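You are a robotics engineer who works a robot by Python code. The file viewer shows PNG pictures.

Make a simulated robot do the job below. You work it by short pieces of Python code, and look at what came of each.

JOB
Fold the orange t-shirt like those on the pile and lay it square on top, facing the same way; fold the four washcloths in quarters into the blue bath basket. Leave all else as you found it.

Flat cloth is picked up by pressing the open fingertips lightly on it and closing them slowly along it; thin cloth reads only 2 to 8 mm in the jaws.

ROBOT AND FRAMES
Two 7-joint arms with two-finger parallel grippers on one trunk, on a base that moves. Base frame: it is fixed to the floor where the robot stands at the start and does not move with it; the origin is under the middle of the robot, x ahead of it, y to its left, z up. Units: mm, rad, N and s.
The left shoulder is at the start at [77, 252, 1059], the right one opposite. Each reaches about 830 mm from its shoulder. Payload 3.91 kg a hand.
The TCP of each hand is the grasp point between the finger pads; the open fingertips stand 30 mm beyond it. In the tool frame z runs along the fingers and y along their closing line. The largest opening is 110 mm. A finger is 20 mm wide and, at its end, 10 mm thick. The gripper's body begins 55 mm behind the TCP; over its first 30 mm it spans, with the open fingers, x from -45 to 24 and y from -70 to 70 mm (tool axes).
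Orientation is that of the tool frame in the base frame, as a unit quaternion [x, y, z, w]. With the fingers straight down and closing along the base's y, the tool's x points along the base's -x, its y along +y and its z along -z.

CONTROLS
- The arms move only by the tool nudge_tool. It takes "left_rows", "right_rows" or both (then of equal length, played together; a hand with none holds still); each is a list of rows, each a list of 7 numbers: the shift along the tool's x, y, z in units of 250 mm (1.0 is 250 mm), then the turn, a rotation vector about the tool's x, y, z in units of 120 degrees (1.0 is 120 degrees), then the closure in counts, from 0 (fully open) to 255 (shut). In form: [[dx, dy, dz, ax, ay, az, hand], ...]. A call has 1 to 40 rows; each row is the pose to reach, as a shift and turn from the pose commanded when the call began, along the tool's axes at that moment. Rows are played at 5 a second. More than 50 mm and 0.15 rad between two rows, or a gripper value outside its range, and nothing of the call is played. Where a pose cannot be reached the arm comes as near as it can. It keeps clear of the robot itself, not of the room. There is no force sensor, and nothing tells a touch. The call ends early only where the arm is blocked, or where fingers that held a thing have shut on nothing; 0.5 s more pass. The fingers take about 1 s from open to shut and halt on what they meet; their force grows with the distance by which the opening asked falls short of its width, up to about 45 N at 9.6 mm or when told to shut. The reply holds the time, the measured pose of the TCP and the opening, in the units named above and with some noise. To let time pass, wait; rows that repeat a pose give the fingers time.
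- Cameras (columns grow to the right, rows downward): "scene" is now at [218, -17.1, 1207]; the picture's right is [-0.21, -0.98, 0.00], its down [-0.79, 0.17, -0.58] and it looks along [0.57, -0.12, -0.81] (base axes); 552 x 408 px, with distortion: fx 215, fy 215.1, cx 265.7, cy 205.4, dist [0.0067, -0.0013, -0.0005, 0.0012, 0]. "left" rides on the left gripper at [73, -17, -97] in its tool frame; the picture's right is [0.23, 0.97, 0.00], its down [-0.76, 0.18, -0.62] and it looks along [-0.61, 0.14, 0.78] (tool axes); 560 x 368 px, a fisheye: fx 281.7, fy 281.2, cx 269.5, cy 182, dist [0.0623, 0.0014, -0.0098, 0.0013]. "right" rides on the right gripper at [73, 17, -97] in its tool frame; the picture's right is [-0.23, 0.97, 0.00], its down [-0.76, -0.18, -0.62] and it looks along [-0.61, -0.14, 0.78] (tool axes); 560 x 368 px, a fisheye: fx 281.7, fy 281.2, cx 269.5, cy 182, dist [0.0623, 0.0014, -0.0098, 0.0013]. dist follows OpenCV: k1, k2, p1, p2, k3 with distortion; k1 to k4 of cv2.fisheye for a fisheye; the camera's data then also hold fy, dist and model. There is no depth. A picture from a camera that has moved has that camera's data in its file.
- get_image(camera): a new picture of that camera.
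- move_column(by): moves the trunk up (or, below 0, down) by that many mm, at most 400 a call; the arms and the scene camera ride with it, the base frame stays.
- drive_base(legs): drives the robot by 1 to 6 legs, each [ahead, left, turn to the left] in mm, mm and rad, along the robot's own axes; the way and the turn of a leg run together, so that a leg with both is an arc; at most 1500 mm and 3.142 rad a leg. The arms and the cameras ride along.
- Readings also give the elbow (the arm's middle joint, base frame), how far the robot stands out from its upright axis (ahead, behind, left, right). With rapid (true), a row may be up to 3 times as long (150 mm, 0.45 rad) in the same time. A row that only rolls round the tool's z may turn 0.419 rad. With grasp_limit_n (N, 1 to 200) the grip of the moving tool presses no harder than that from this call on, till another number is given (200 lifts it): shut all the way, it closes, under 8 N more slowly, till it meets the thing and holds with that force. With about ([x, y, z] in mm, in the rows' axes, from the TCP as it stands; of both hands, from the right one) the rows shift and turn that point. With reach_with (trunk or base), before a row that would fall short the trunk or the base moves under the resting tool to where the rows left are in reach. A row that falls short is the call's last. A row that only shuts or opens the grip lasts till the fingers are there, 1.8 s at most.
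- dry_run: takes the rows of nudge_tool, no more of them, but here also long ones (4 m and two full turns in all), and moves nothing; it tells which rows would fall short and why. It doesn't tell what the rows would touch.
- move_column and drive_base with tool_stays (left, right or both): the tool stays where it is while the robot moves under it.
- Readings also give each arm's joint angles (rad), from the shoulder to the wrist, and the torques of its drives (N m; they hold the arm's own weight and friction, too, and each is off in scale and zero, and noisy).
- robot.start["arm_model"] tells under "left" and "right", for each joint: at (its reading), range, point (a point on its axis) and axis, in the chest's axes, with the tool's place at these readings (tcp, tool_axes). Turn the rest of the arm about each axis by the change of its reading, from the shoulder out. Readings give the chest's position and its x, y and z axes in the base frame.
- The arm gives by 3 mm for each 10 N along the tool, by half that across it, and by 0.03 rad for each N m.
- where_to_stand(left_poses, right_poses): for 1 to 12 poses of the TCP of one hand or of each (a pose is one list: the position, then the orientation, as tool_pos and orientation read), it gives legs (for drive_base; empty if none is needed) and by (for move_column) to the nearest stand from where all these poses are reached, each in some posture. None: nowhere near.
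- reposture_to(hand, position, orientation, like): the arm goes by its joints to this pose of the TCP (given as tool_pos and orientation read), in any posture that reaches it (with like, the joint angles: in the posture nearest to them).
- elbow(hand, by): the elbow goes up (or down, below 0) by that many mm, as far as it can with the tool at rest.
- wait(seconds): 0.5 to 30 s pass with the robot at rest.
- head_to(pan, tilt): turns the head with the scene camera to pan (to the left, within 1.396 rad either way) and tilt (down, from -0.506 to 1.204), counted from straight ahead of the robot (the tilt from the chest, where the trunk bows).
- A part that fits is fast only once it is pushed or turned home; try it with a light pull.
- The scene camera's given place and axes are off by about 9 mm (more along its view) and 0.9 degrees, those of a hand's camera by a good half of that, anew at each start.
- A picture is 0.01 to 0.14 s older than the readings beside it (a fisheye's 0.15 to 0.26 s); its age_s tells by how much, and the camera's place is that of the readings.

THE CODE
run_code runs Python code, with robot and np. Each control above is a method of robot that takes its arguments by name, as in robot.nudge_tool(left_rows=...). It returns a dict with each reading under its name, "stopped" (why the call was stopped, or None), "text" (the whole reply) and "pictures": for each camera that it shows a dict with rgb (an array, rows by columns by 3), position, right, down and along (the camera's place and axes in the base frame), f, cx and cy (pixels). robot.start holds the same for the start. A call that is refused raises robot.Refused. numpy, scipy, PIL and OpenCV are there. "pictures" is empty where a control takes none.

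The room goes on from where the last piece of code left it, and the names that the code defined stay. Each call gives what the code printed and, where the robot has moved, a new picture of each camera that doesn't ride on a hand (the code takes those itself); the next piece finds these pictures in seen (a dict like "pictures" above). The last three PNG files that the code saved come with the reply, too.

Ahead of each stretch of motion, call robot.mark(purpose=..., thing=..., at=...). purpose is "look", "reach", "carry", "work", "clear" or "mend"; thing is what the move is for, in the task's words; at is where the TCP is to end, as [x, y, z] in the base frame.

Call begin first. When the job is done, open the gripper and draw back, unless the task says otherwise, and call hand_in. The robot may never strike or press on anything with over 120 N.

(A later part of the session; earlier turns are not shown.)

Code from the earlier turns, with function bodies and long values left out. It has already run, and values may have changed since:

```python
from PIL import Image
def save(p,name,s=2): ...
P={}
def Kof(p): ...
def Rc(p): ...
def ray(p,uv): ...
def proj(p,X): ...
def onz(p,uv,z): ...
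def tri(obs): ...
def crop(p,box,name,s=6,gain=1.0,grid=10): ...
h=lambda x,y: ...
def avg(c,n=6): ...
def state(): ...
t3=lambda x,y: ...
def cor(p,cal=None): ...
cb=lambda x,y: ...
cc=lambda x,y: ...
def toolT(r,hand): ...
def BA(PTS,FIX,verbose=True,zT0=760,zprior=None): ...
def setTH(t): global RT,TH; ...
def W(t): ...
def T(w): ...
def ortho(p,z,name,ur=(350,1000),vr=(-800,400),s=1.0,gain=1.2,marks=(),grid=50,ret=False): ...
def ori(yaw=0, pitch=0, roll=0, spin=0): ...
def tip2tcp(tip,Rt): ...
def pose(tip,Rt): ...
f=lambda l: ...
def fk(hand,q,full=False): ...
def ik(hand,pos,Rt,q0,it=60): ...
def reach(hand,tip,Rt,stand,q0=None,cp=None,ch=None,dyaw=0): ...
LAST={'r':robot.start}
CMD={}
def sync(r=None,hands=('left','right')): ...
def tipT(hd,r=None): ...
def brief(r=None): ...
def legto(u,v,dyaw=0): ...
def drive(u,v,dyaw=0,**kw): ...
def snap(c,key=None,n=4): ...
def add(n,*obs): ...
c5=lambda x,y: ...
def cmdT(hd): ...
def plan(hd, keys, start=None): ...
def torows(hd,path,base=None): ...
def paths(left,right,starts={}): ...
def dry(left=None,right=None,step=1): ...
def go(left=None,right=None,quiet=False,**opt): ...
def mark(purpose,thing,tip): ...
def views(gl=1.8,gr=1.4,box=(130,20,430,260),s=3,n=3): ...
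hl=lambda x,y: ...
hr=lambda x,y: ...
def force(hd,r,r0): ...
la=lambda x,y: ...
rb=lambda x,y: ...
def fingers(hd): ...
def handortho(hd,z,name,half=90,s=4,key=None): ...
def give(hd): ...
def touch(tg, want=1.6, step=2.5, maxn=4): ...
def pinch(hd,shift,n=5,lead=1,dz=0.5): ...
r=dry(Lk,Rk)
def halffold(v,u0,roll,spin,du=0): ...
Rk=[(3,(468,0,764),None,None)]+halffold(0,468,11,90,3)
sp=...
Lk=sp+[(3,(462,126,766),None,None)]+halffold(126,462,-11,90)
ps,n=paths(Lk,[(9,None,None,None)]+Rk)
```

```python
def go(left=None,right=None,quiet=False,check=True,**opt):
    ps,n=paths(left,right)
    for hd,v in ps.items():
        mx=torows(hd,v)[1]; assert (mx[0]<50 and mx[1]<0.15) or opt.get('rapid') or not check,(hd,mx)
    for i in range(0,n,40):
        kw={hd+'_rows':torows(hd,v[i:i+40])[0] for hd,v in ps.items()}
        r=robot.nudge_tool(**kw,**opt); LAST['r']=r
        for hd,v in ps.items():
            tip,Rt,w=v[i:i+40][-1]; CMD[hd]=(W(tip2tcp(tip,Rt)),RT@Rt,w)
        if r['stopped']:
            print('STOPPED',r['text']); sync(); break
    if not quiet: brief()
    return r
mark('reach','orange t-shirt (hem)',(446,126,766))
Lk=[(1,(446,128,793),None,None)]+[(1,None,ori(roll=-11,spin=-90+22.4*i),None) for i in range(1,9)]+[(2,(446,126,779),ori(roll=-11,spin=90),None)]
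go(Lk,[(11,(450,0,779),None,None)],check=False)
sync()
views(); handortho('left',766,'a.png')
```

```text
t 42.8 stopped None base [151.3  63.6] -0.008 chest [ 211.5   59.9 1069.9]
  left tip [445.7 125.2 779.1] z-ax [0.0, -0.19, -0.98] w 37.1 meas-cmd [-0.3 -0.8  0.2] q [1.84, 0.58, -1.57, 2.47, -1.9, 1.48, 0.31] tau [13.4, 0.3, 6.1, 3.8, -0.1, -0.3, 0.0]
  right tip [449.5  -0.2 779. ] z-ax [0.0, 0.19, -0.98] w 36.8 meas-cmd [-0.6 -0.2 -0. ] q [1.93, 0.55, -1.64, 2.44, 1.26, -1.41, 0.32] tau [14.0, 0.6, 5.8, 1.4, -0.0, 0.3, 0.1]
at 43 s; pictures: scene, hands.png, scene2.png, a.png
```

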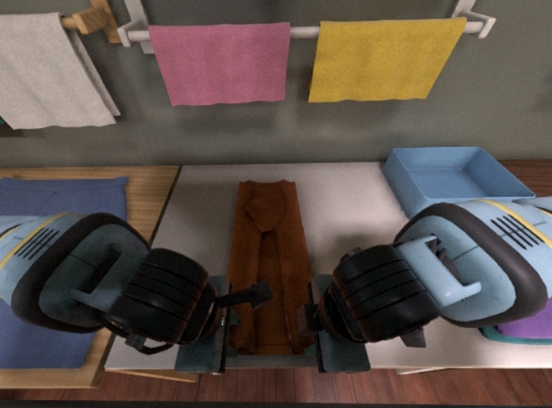

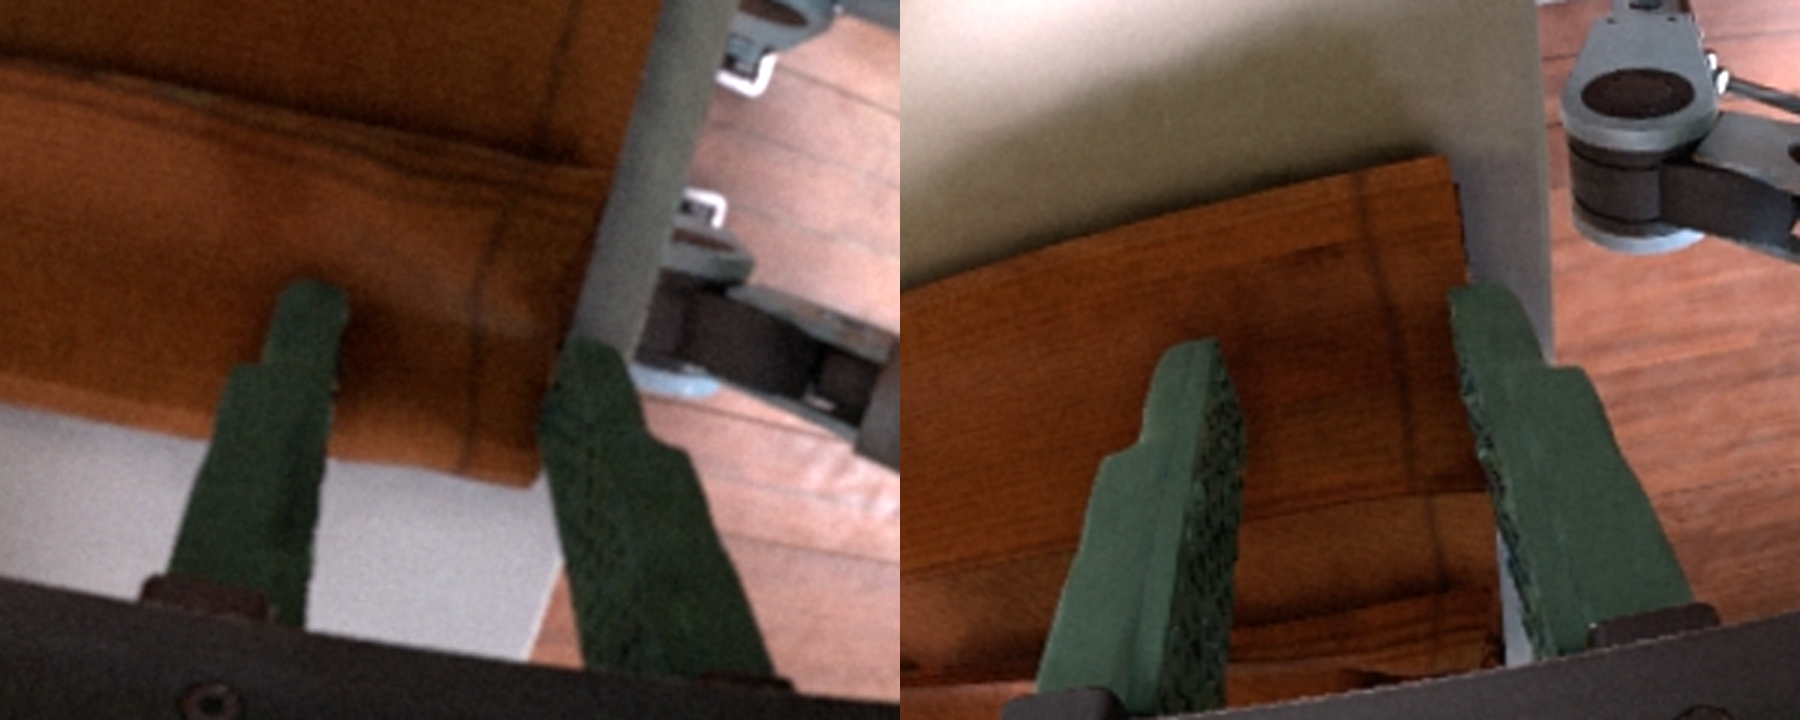

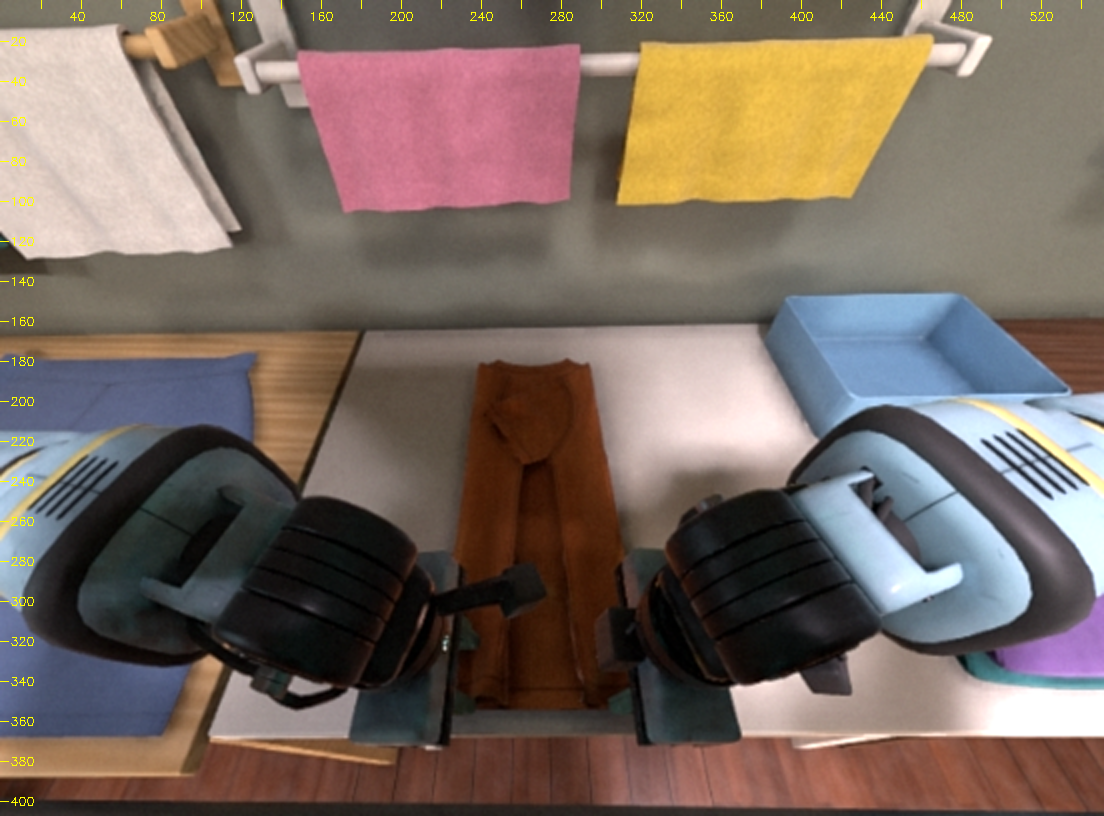

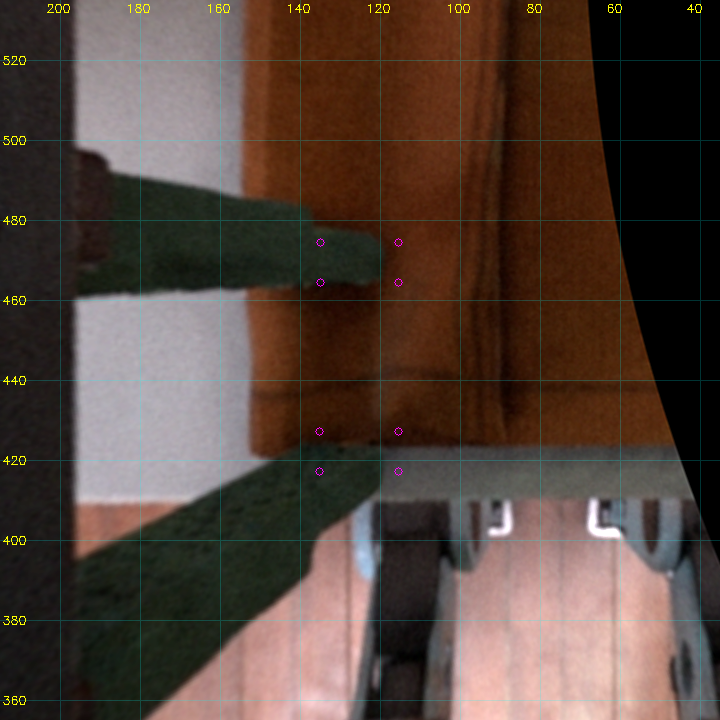

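```python
touch({'left':(448,126,764),'right':(452,0,763)},want=2.0,step=2)
mark('work','orange t-shirt: fold hem up to shoulders',(796,126,796))
Lk=pinch('left',(15,0,0),n=6,dz=0)+[(3,(474,126,795),None,None)]
Rk=pinch('right',(15,0,0),n=6,dz=0)+[(3,(478,0,795),None,None)]
go(Lk,Rk); views()
```

```text
give {'left': np.float64(3.2), 'right': np.float64(2.8)} {'left': np.float64(767.2), 'right': np.float64(765.8)}
t 51.0 stopped None base [151.2  63.7] -0.008 chest [ 211.    59.9 1070.8]
  left tip [474.4 126.8 794.9] z-ax [-0.0, -0.19, -0.98] w 4.6 meas-cmd [ 0.5  0.8 -0.1] q [1.88, 0.6, -1.51, 2.4, -1.82, 1.48, 0.22] tau [14.3, 0.1, 6.6, 3.2, -0.1, -0.2, 0.1]
  right tip [478.4  -0.2 795.8] z-ax [0.0, 0.2, -0.98] w 7.6 meas-cmd [ 0.3 -0.3  0.8] q [1.98, 0.57, -1.6, 2.37, 1.35, -1.39, 0.23] tau [14.6, -0.2, 6.1, 1.0, -0.0, 0.2, 0.2]
at 51 s; pictures: scene, hands.png, scene2.png
```

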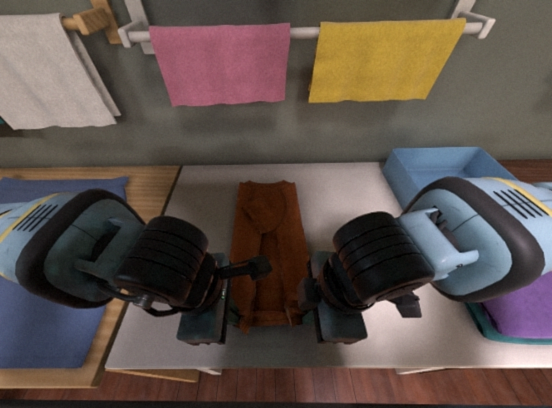

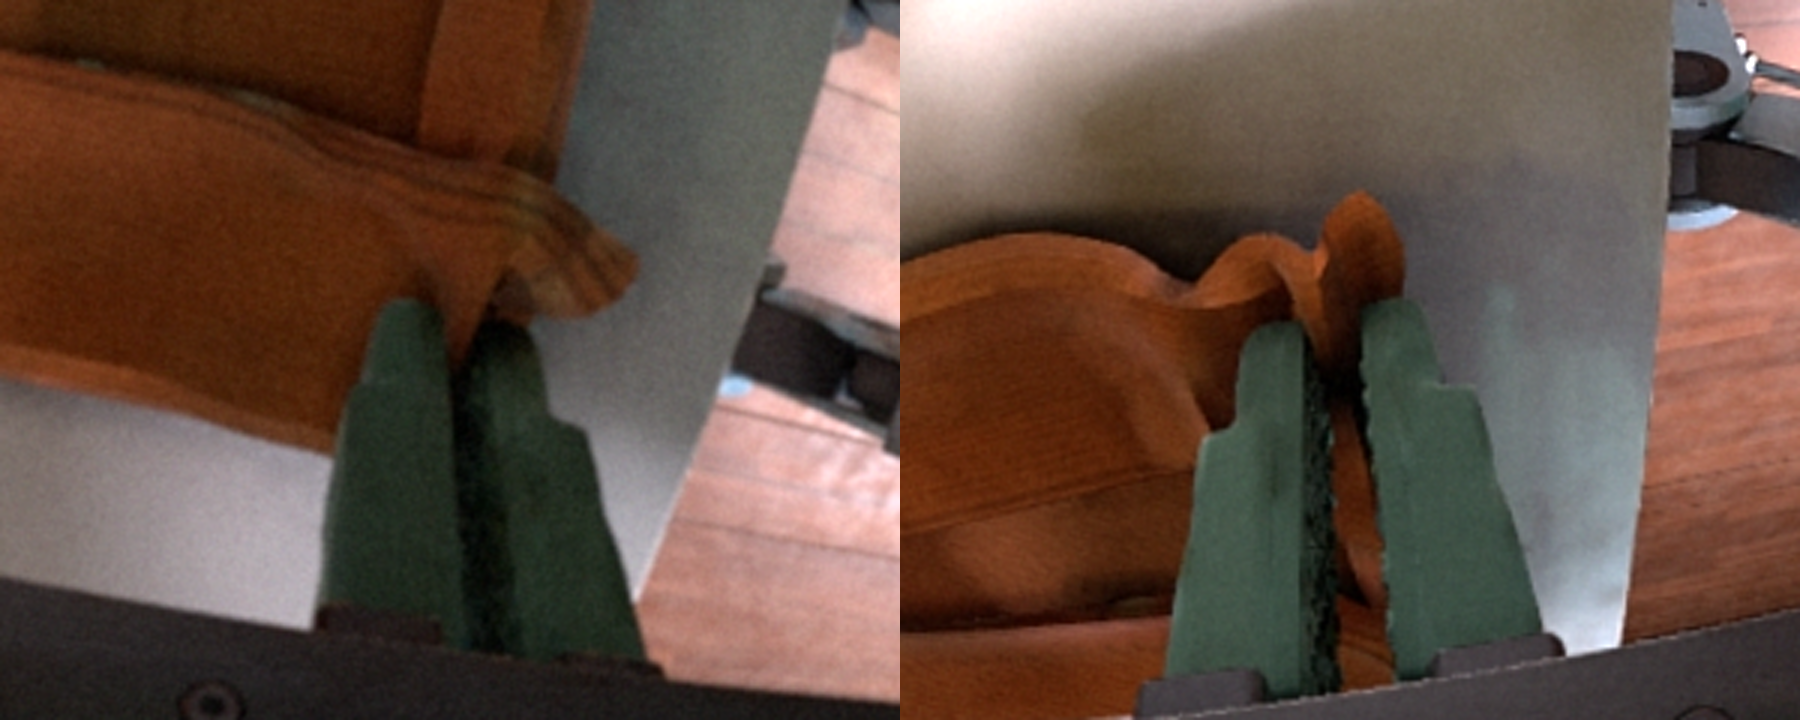

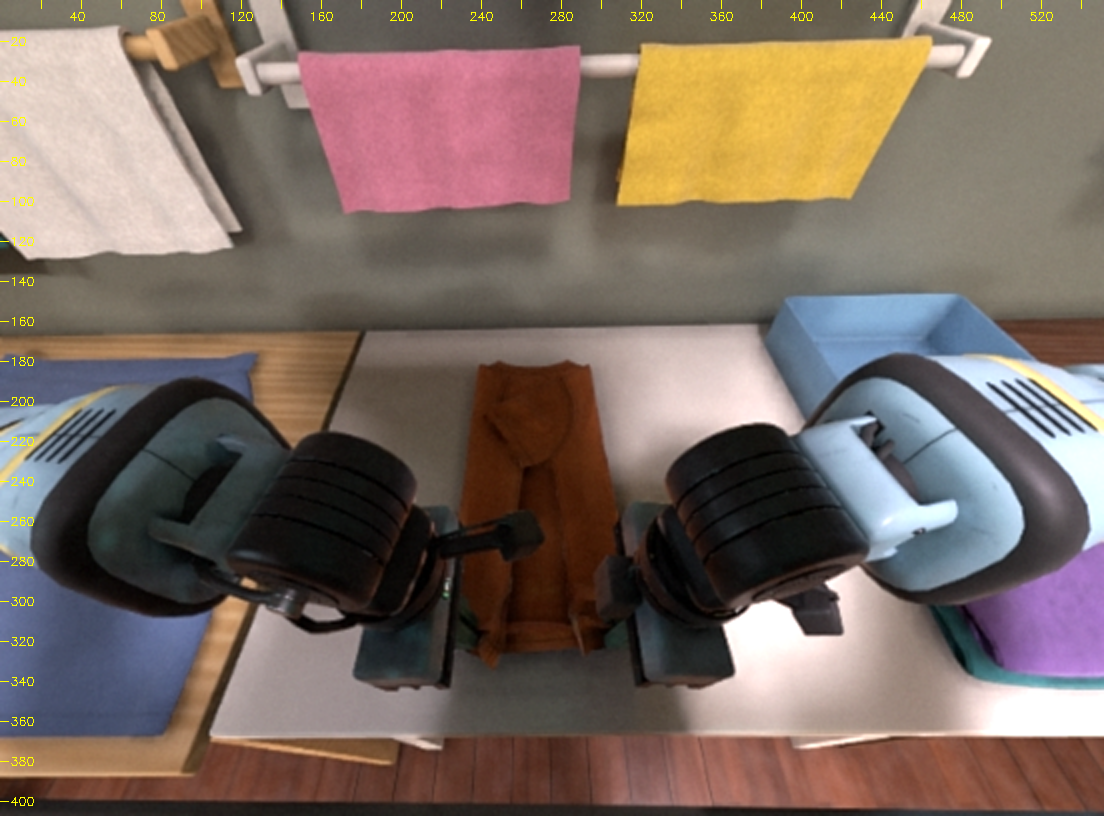

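```python
Lk=[(2,(490,126,835),None,None),(4,(550,126,895),None,None)]
Rk=[(2,(494,0,835),None,None),(4,(553,0,895),None,None)]
go(Lk,Rk); views(box=(0,0,560,280),s=1.6); crop(P['s'],(200,170,340,320),'a.png',6,2,0)
```

```text
t 52.6 stopped None base [151.2  63.7] -0.008 chest [ 211.3   60.1 1070.1]
  left tip [550.4 126.4 894.9] z-ax [0.0, -0.19, -0.98] w 4.6 meas-cmd [ 0.3  0.4 -0.1] q [2.08, 0.58, -1.34, 2.16, -1.5, 1.58, 0.02] tau [16.2, 0.3, 7.5, 1.4, -0.1, -0.2, 0.1]
  right tip [553.4   0.3 895.7] z-ax [0.0, 0.19, -0.98] w 7.6 meas-cmd [0.4 0.2 0.7] q [2.16, 0.56, -1.43, 2.13, 1.67, -1.5, 0.0] tau [16.5, -0.2, 7.5, -0.6, -0.1, 0.1, 0.2]
at 53 s; pictures: scene, hands.png, scene2.png, a.png
```

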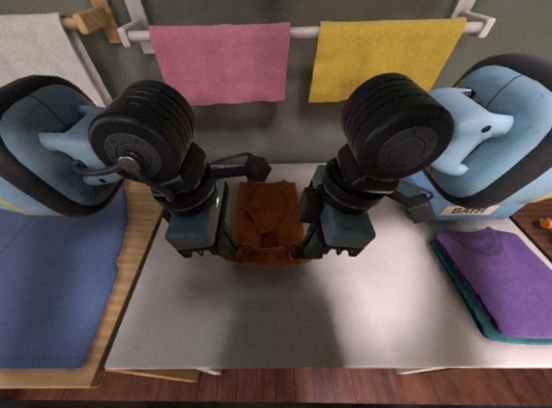

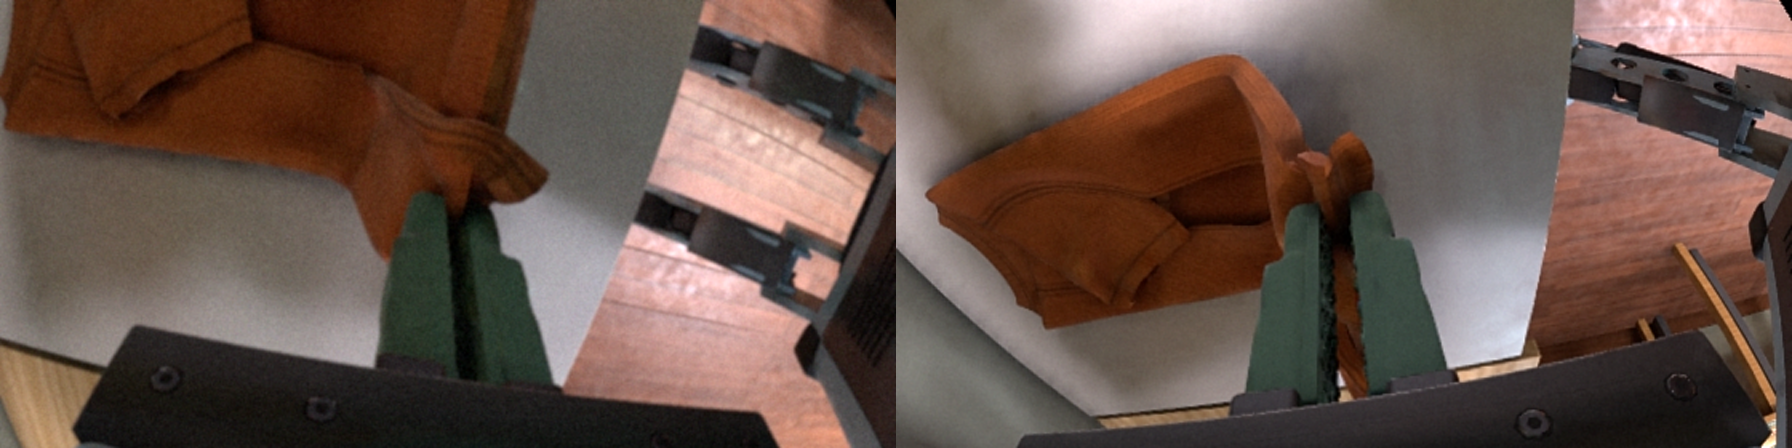

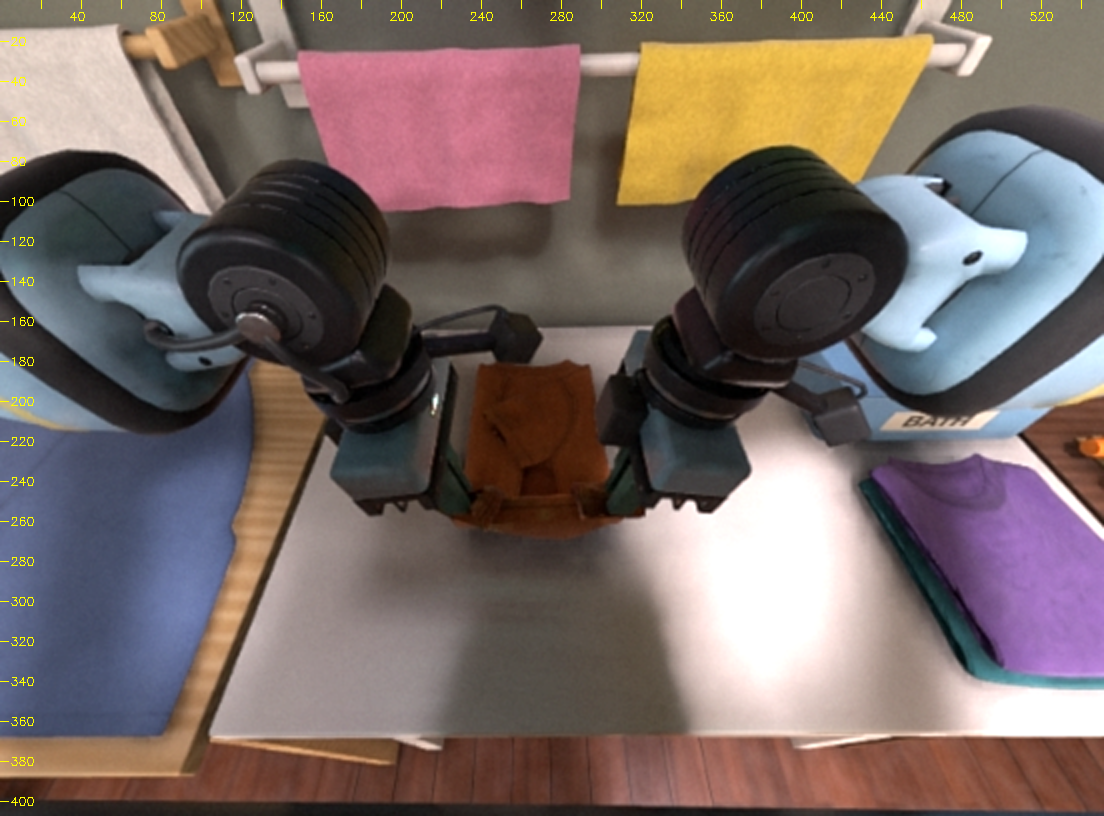

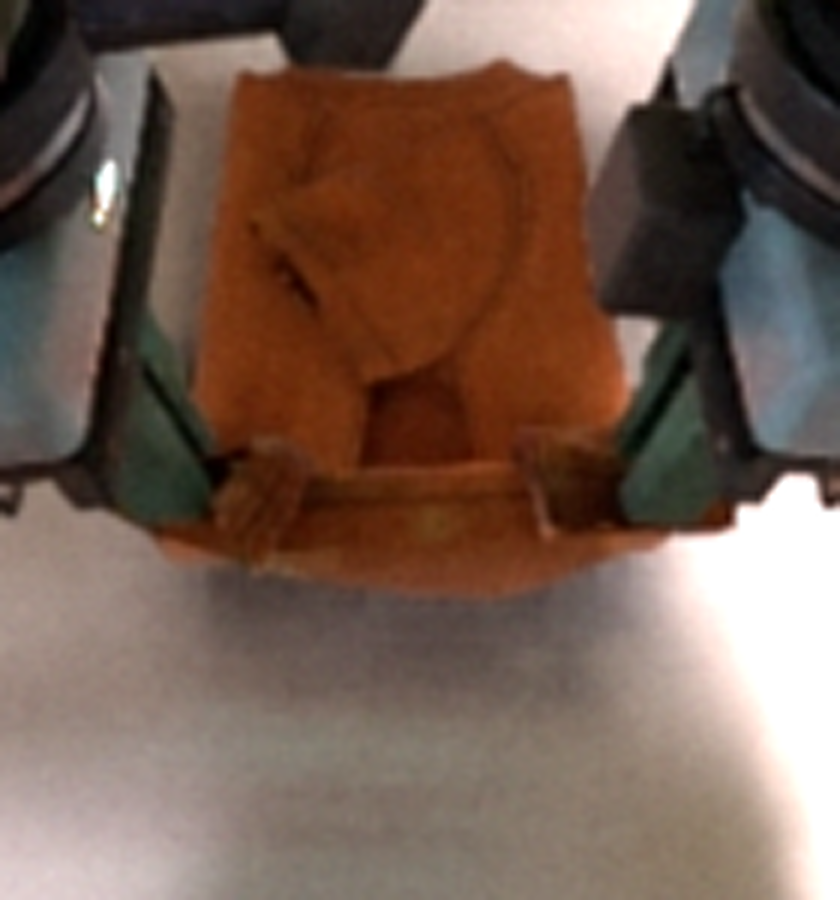

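```python
Lk=[(4,(640,127,922),None,None),(4,(738,127,880),None,None),(4,(795,127,797),None,None)]
Rk=[(4,(643,1,922),None,None),(4,(741,2,880),None,None),(4,(797,3,796),None,None)]
r=dry(Lk,Rk)
if 'every row' in r['text']:
    go(Lk,Rk); views(box=(0,0,560,280),s=1.6); ortho(P['s'],775,'a.png',ur=(550,950),vr=(-130,260),s=2.5,gain=2)
```

```text
left 12 rows, max step [33.258, 0.0]
right 12 rows, max step [33.362, 0.0]
every row is in reach
t 55.8 stopped None base [151.2  63.7] -0.008 chest [ 211.3   60.2 1069.9]
  left tip [794.7 128.  797.4] z-ax [0.0, -0.19, -0.98] w 4.6 meas-cmd [-0.3  1.   0.3] q [1.97, 0.26, -1.4, 1.05, -1.64, 1.46, -0.79] tau [22.4, 0.3, 6.7, 2.5, 0.0, -0.3, -0.0]
  right tip [797.2   3.  796.1] z-ax [0.0, 0.19, -0.98] w 7.6 meas-cmd [0.2 0.1 0.2] q [2.02, 0.2, -1.5, 0.99, 1.58, -1.42, -0.81] tau [22.8, 0.1, 6.0, 0.5, -0.0, 0.3, 0.1]
at 56 s; pictures: scene, hands.png, scene2.png, a.png
```

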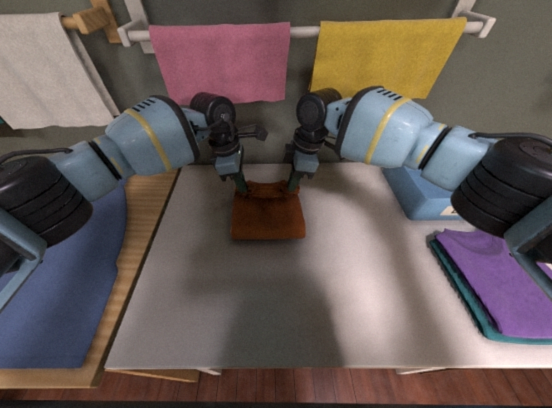

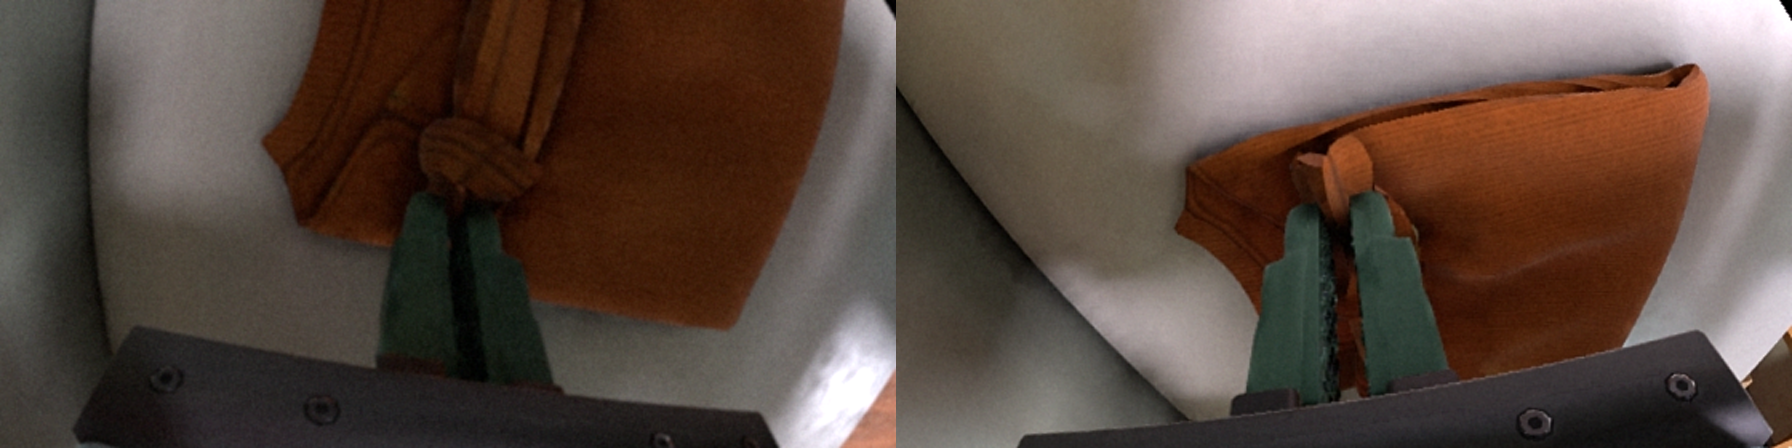

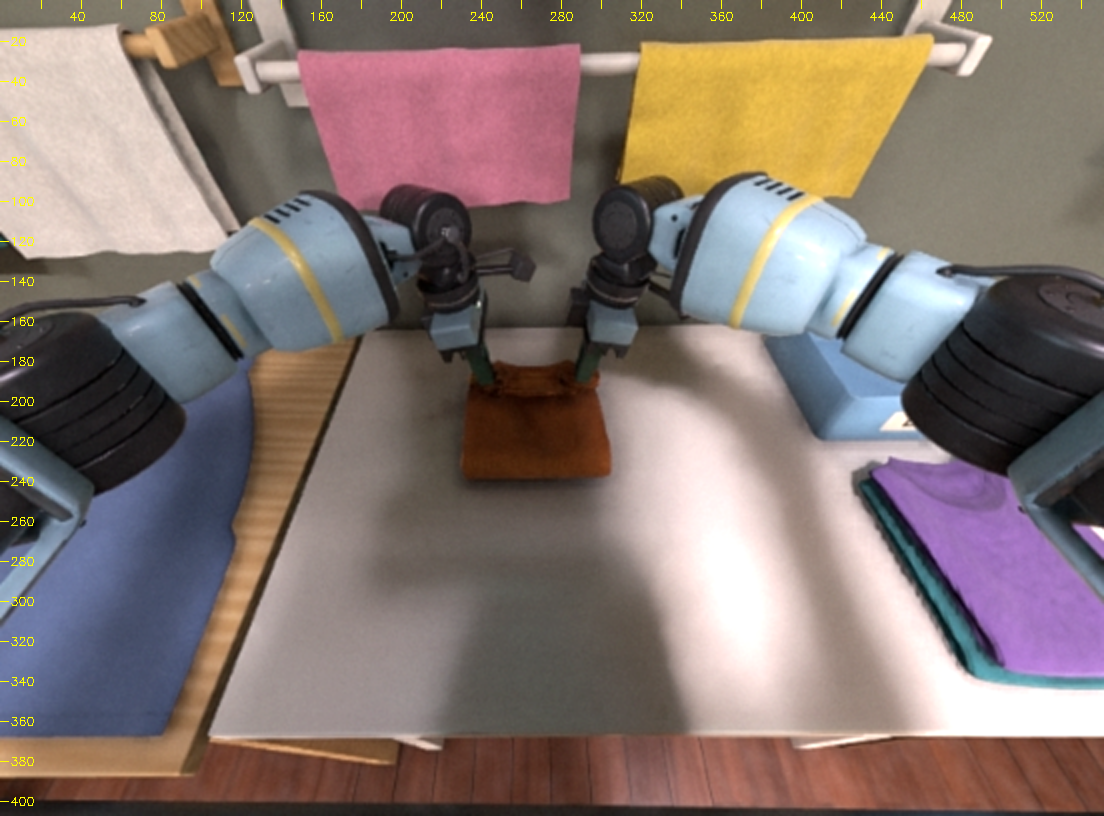

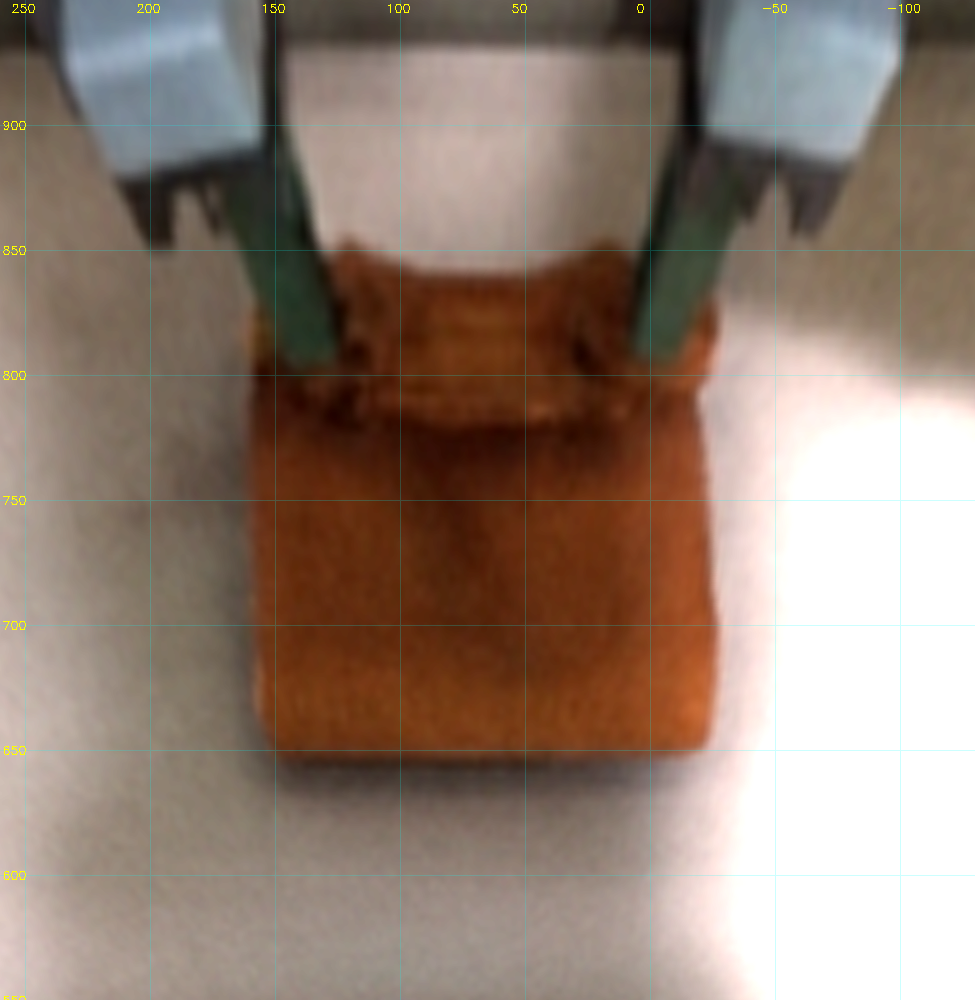

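```python
mark('work','orange t-shirt: let go and smooth hem',(860,127,790))
def hemstroke(v,roll,du):
    return [(2,(792+du,v,794),ori(roll=roll,pitch=8,spin=90),30),(2,(797+du,v,790),ori(roll=roll,pitch=15,spin=90),None),(4,(860+du,v,790),ori(roll=roll,pitch=20,spin=90),None),(2,(852+du,v,825),None,None)]
Lk=hemstroke(127,-11,0)+[(9,(700,260,880),ori(roll=-11,pitch=0,spin=90),40)]
Rk=hemstroke(3,11,2)+[(9,(760,-25,860),ori(roll=5,pitch=3,spin=42),80)]
r=dry(Lk,Rk)
if 'every row' in r['text']:
    go(Lk,Rk); views(box=(0,0,560,280),s=1.6); ortho(P['s'],775,'a.png',ur=(550,950),vr=(-130,260),s=2.5,gain=2)
```

```text
left 19 rows, max step [32.04, 0.086]
right 19 rows, max step [20.611, 0.145]
every row is in reach
t 60.0 stopped None base [151.2  63.7] -0.008 chest [ 211.4   59.9 1069.3]
  left tip [699.8 261.6 880.4] z-ax [0.0, -0.19, -0.98] w 38.8 meas-cmd [-0.3  1.5  0.5] q [2.06, 0.78, -1.36, 1.69, -1.49, 1.59, -0.65] tau [18.7, 0.4, 8.4, 1.7, 0.2, -0.2, 0.0]
  right tip [760.5 -24.9 859.4] z-ax [0.05, 0.09, -1.0] w 79.8 meas-cmd [ 0.6  0.1 -0.5] q [2.13, 0.34, -1.5, 1.31, 1.55, -1.54, 0.23] tau [21.7, -0.4, 7.5, -0.4, 0.0, 0.2, 0.1]
at 60 s; pictures: scene, hands.png, scene2.png, a.png
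```

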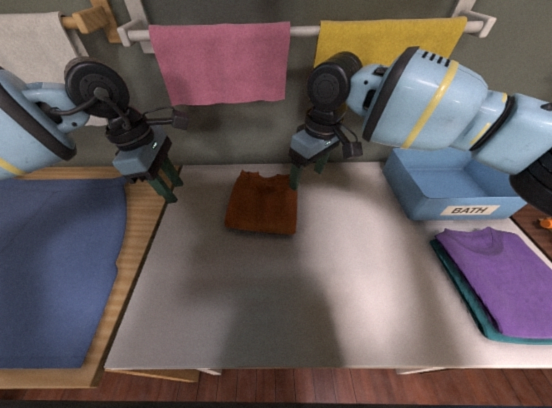

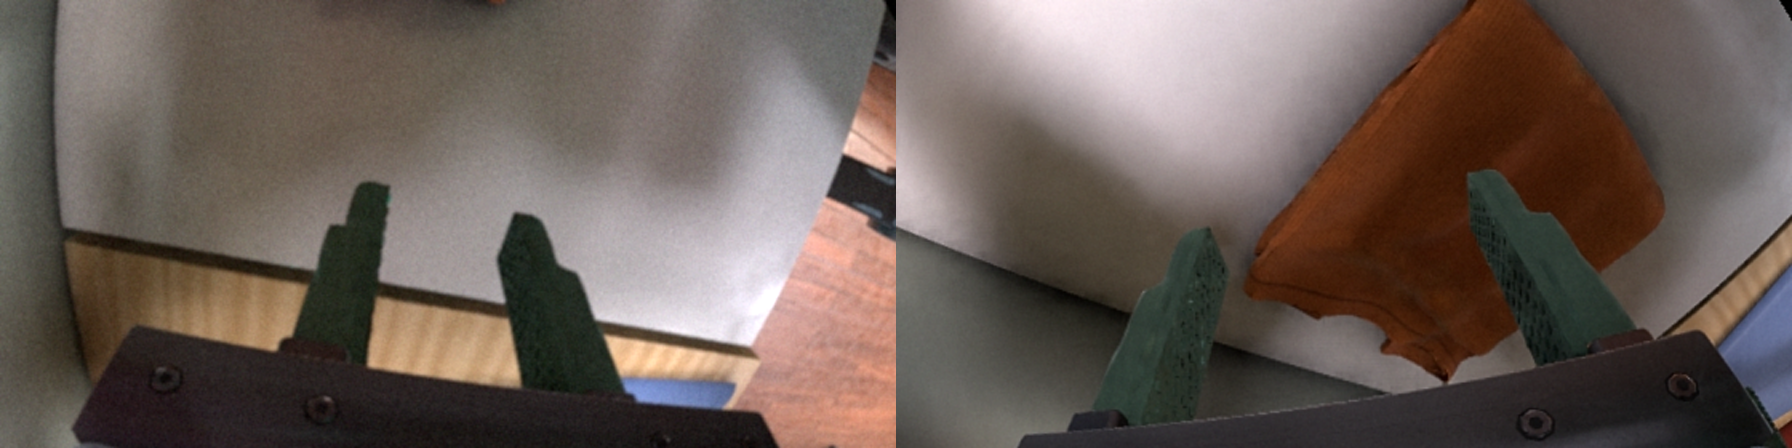

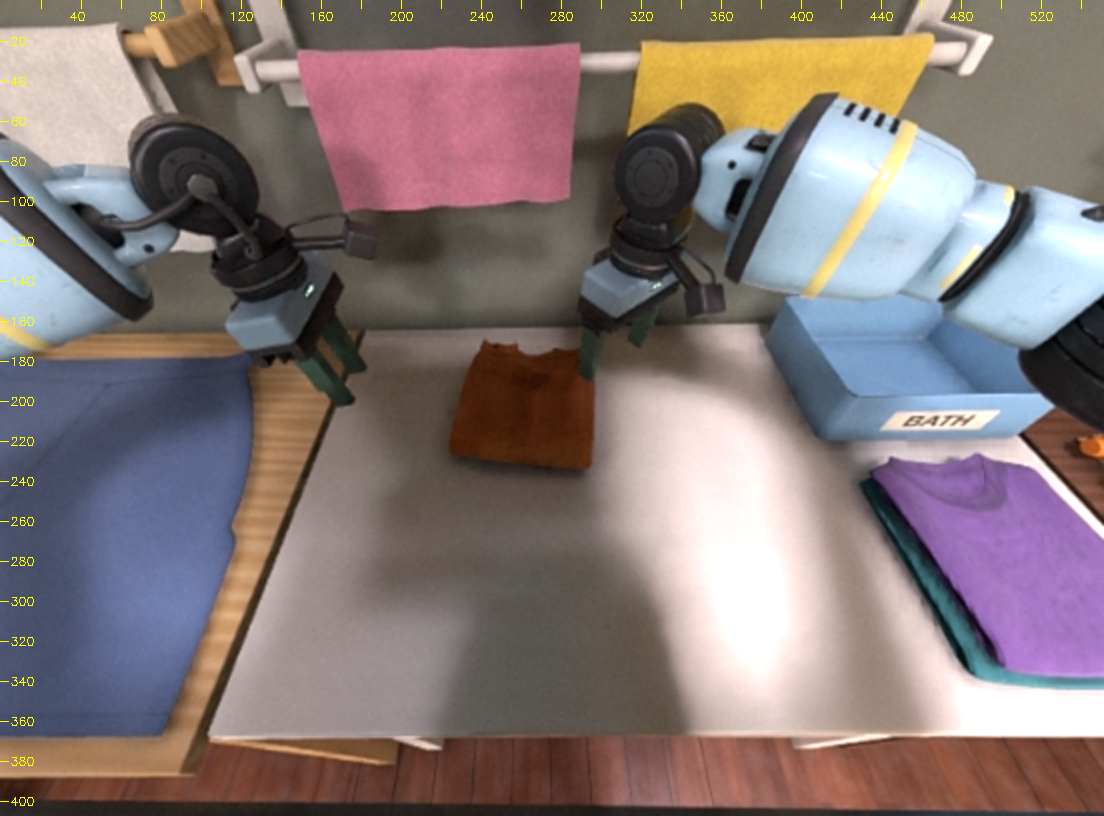

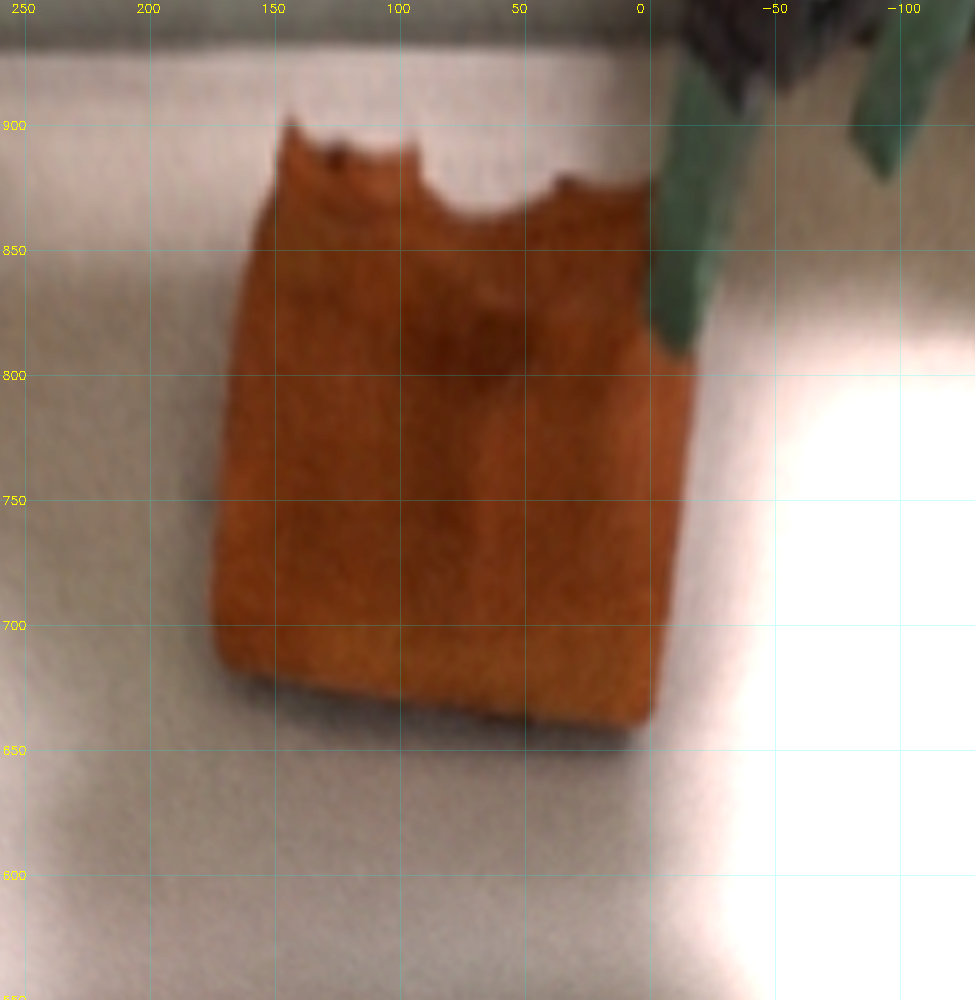

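```python
snap('right','r',8)
ortho(P['r'],772,'a.png',ur=(620,940),vr=(-70,220),s=3.2,gain=2.2)
crop(P['r'],(200,100,420,260),'b.png',5,2.2,0)
```

```text
at 60 s; pictures: a.png, b.png
```

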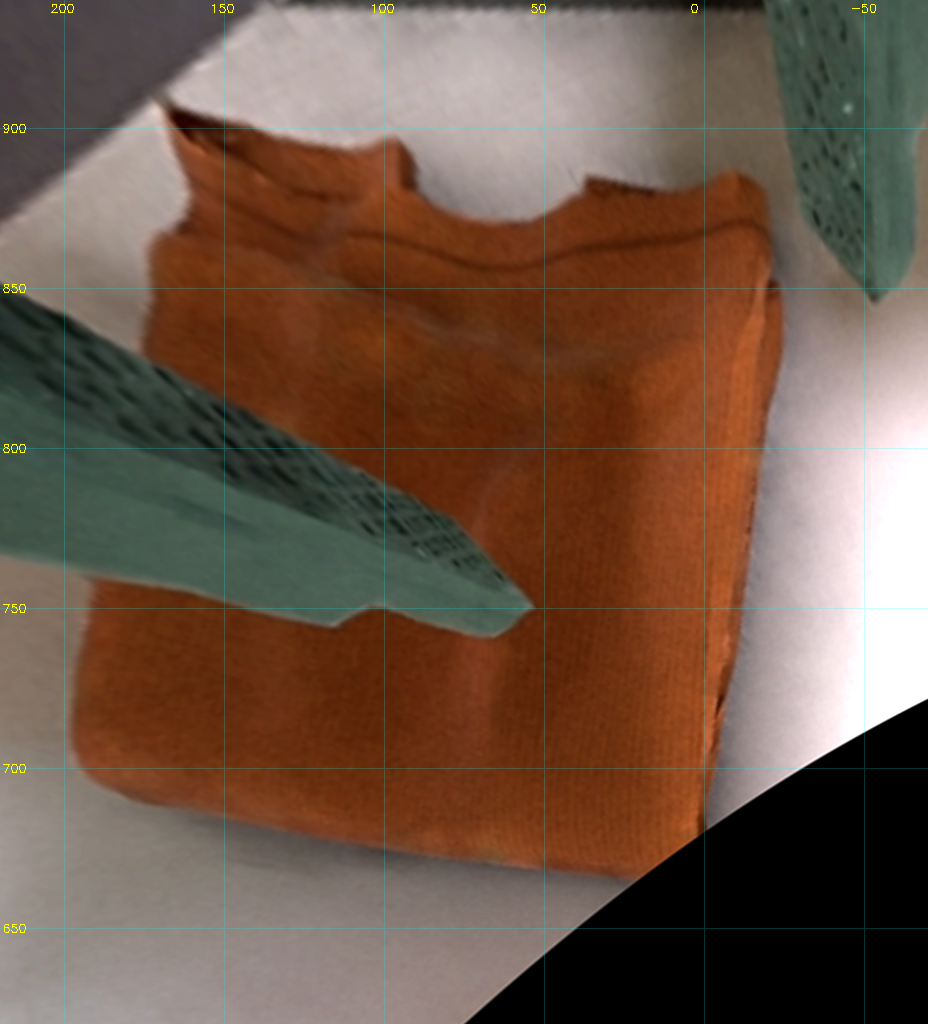

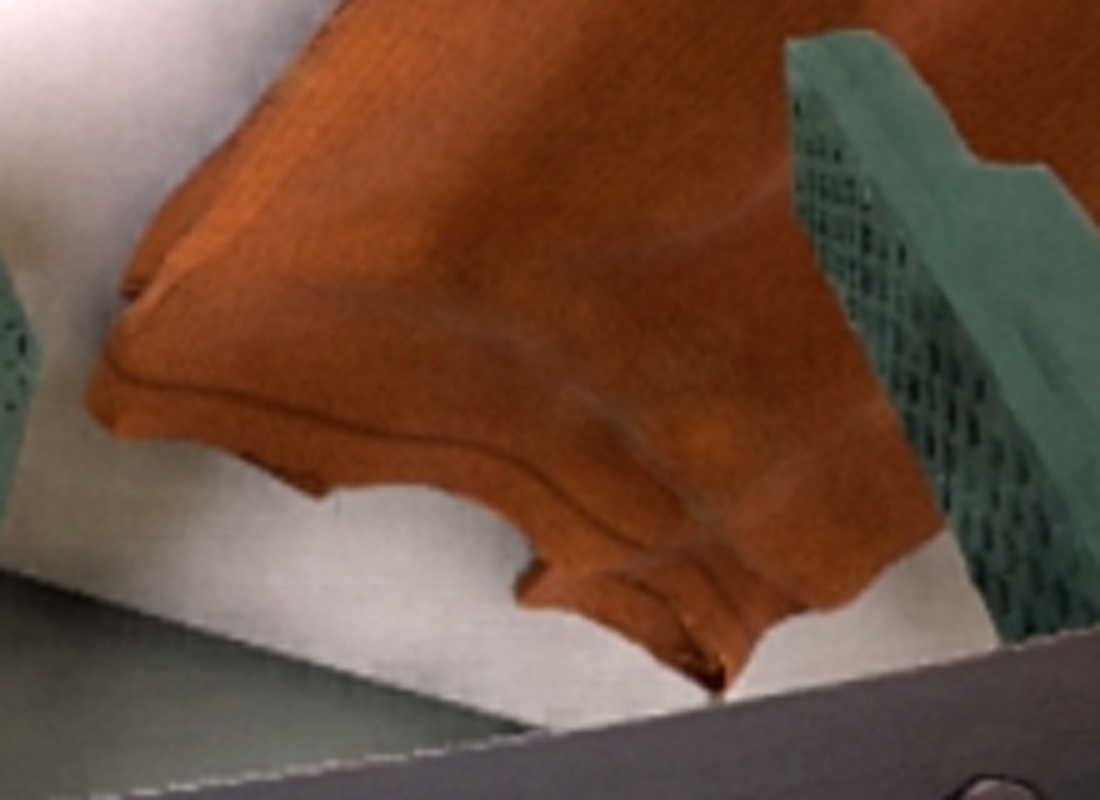

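```python
mark('reach','orange t-shirt (folded)',(775,80,775))
go(None,[(9,(774,79,800),ori(spin=-7),110),(2,(774,79,783),None,None)],quiet=True)
touch({'right':(774,79,771)},want=2.5,step=2.5)
brief(); views(box=(0,0,560,280),s=1.6)
```

```text
give {'right': np.float64(1.6)} {'right': np.float64(772.6)}
give {'right': np.float64(2.9)} {'right': np.float64(771.4)}
t 63.6 stopped None base [151.3  63.6] -0.008 chest [ 210.7   59.9 1070.7]
  left tip [700.1 261.2 880.2] z-ax [0.0, -0.19, -0.98] w 38.8 meas-cmd [-0.   1.   0.3] q [2.06, 0.78, -1.36, 1.68, -1.49, 1.58, -0.65] tau [18.3, 0.8, 8.2, 1.9, 0.2, -0.3, 0.0]
  right tip [774.1  79.2 771.4] z-ax [0.0, -0.0, -1.0] w 109.9 meas-cmd [0.1 0.3 2.9] q [2.0, -0.09, -1.56, 0.78, 1.46, -1.5, 0.99] tau [19.0, -1.2, 4.2, -0.2, -0.2, 0.3, 0.0]
at 64 s; pictures: scene, hands.png, scene2.png
```

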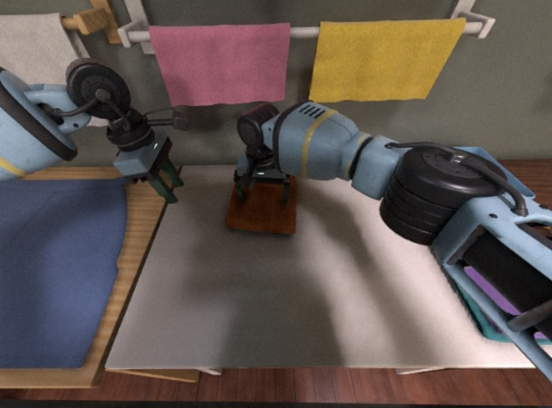

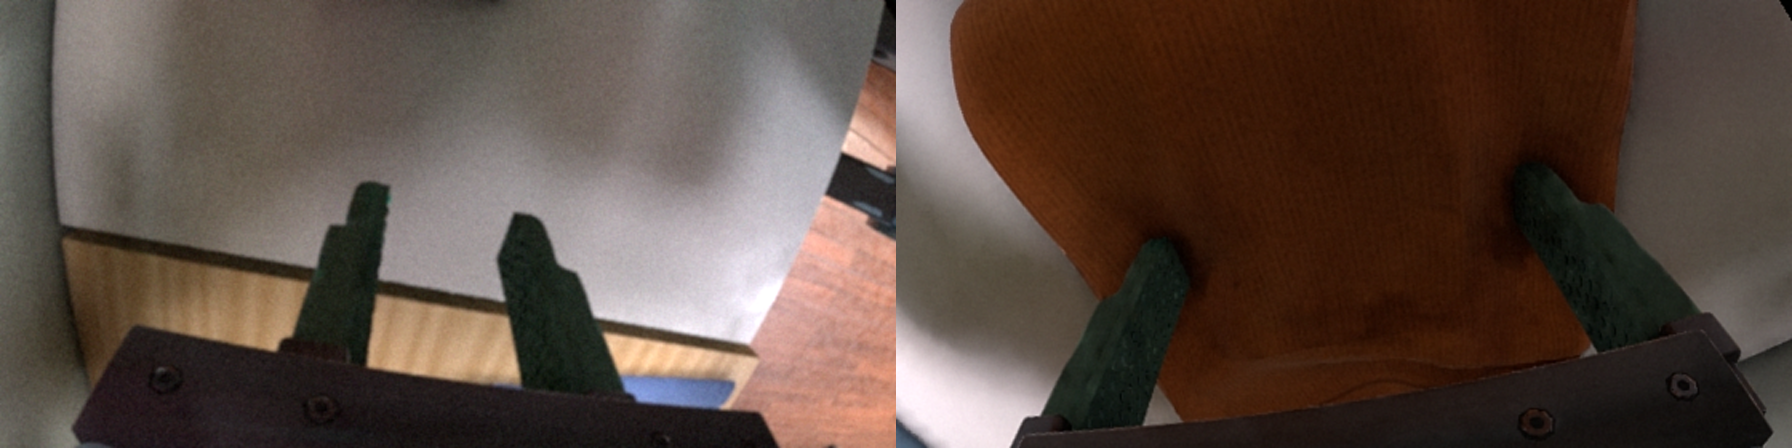

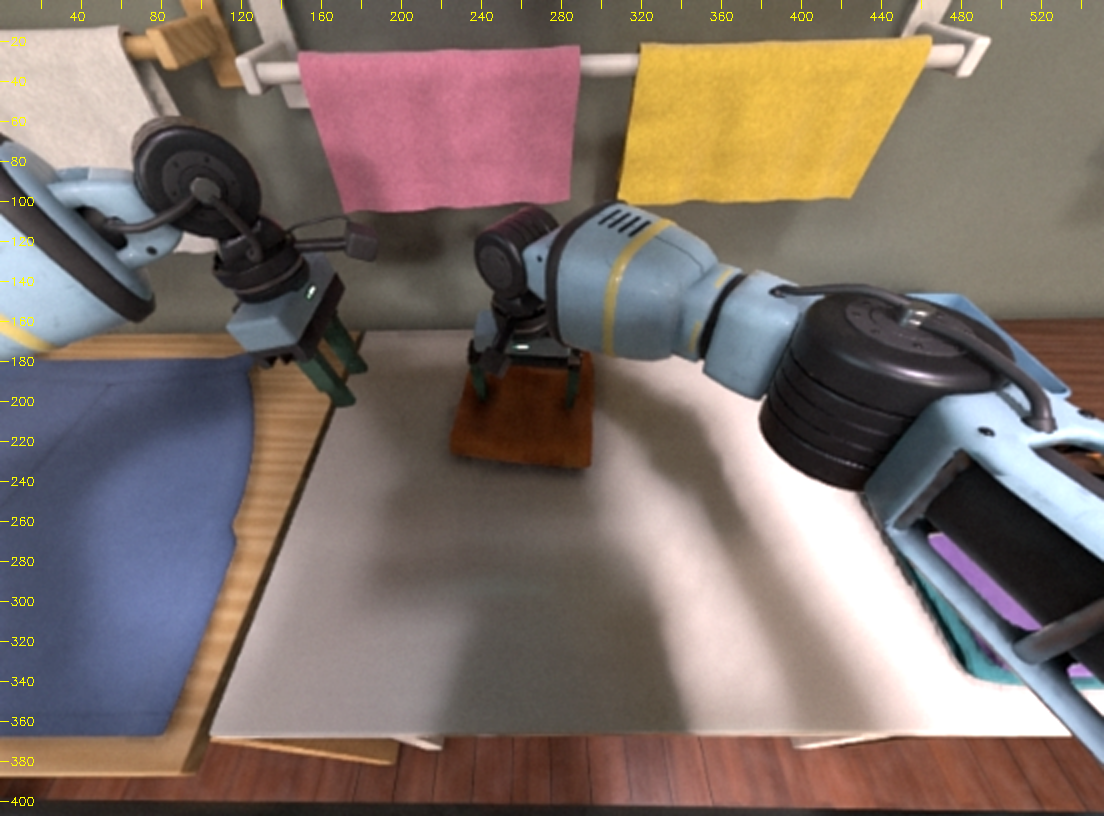

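```python
mark('work','orange t-shirt: turn it on the table',(585,30,768))
Rk1=[(11,(712,64,768.3),ori(spin=55),None)]
Rk2=[(10,(645,46,768),ori(spin=120),None),(10,(585,30,767.8),ori(spin=180),None)]
r=dry(None,Rk1+Rk2)
if 'every row' in r['text']:
    go(None,Rk1); views(box=(0,0,560,280),s=1.6)
```

```text
right 31 rows, max step [8.249, 0.139]
right hand would fall short: row 29, 30, 31 (row 29: joint 3, 7 at its end (1 is at the shoulder); short by 3.0 mm and 1.344 rad; another posture of the arm reaches the last pose; with reach_with the robot looks for a place from which the rows are in reach)
at 64 s; pictures: scene
```

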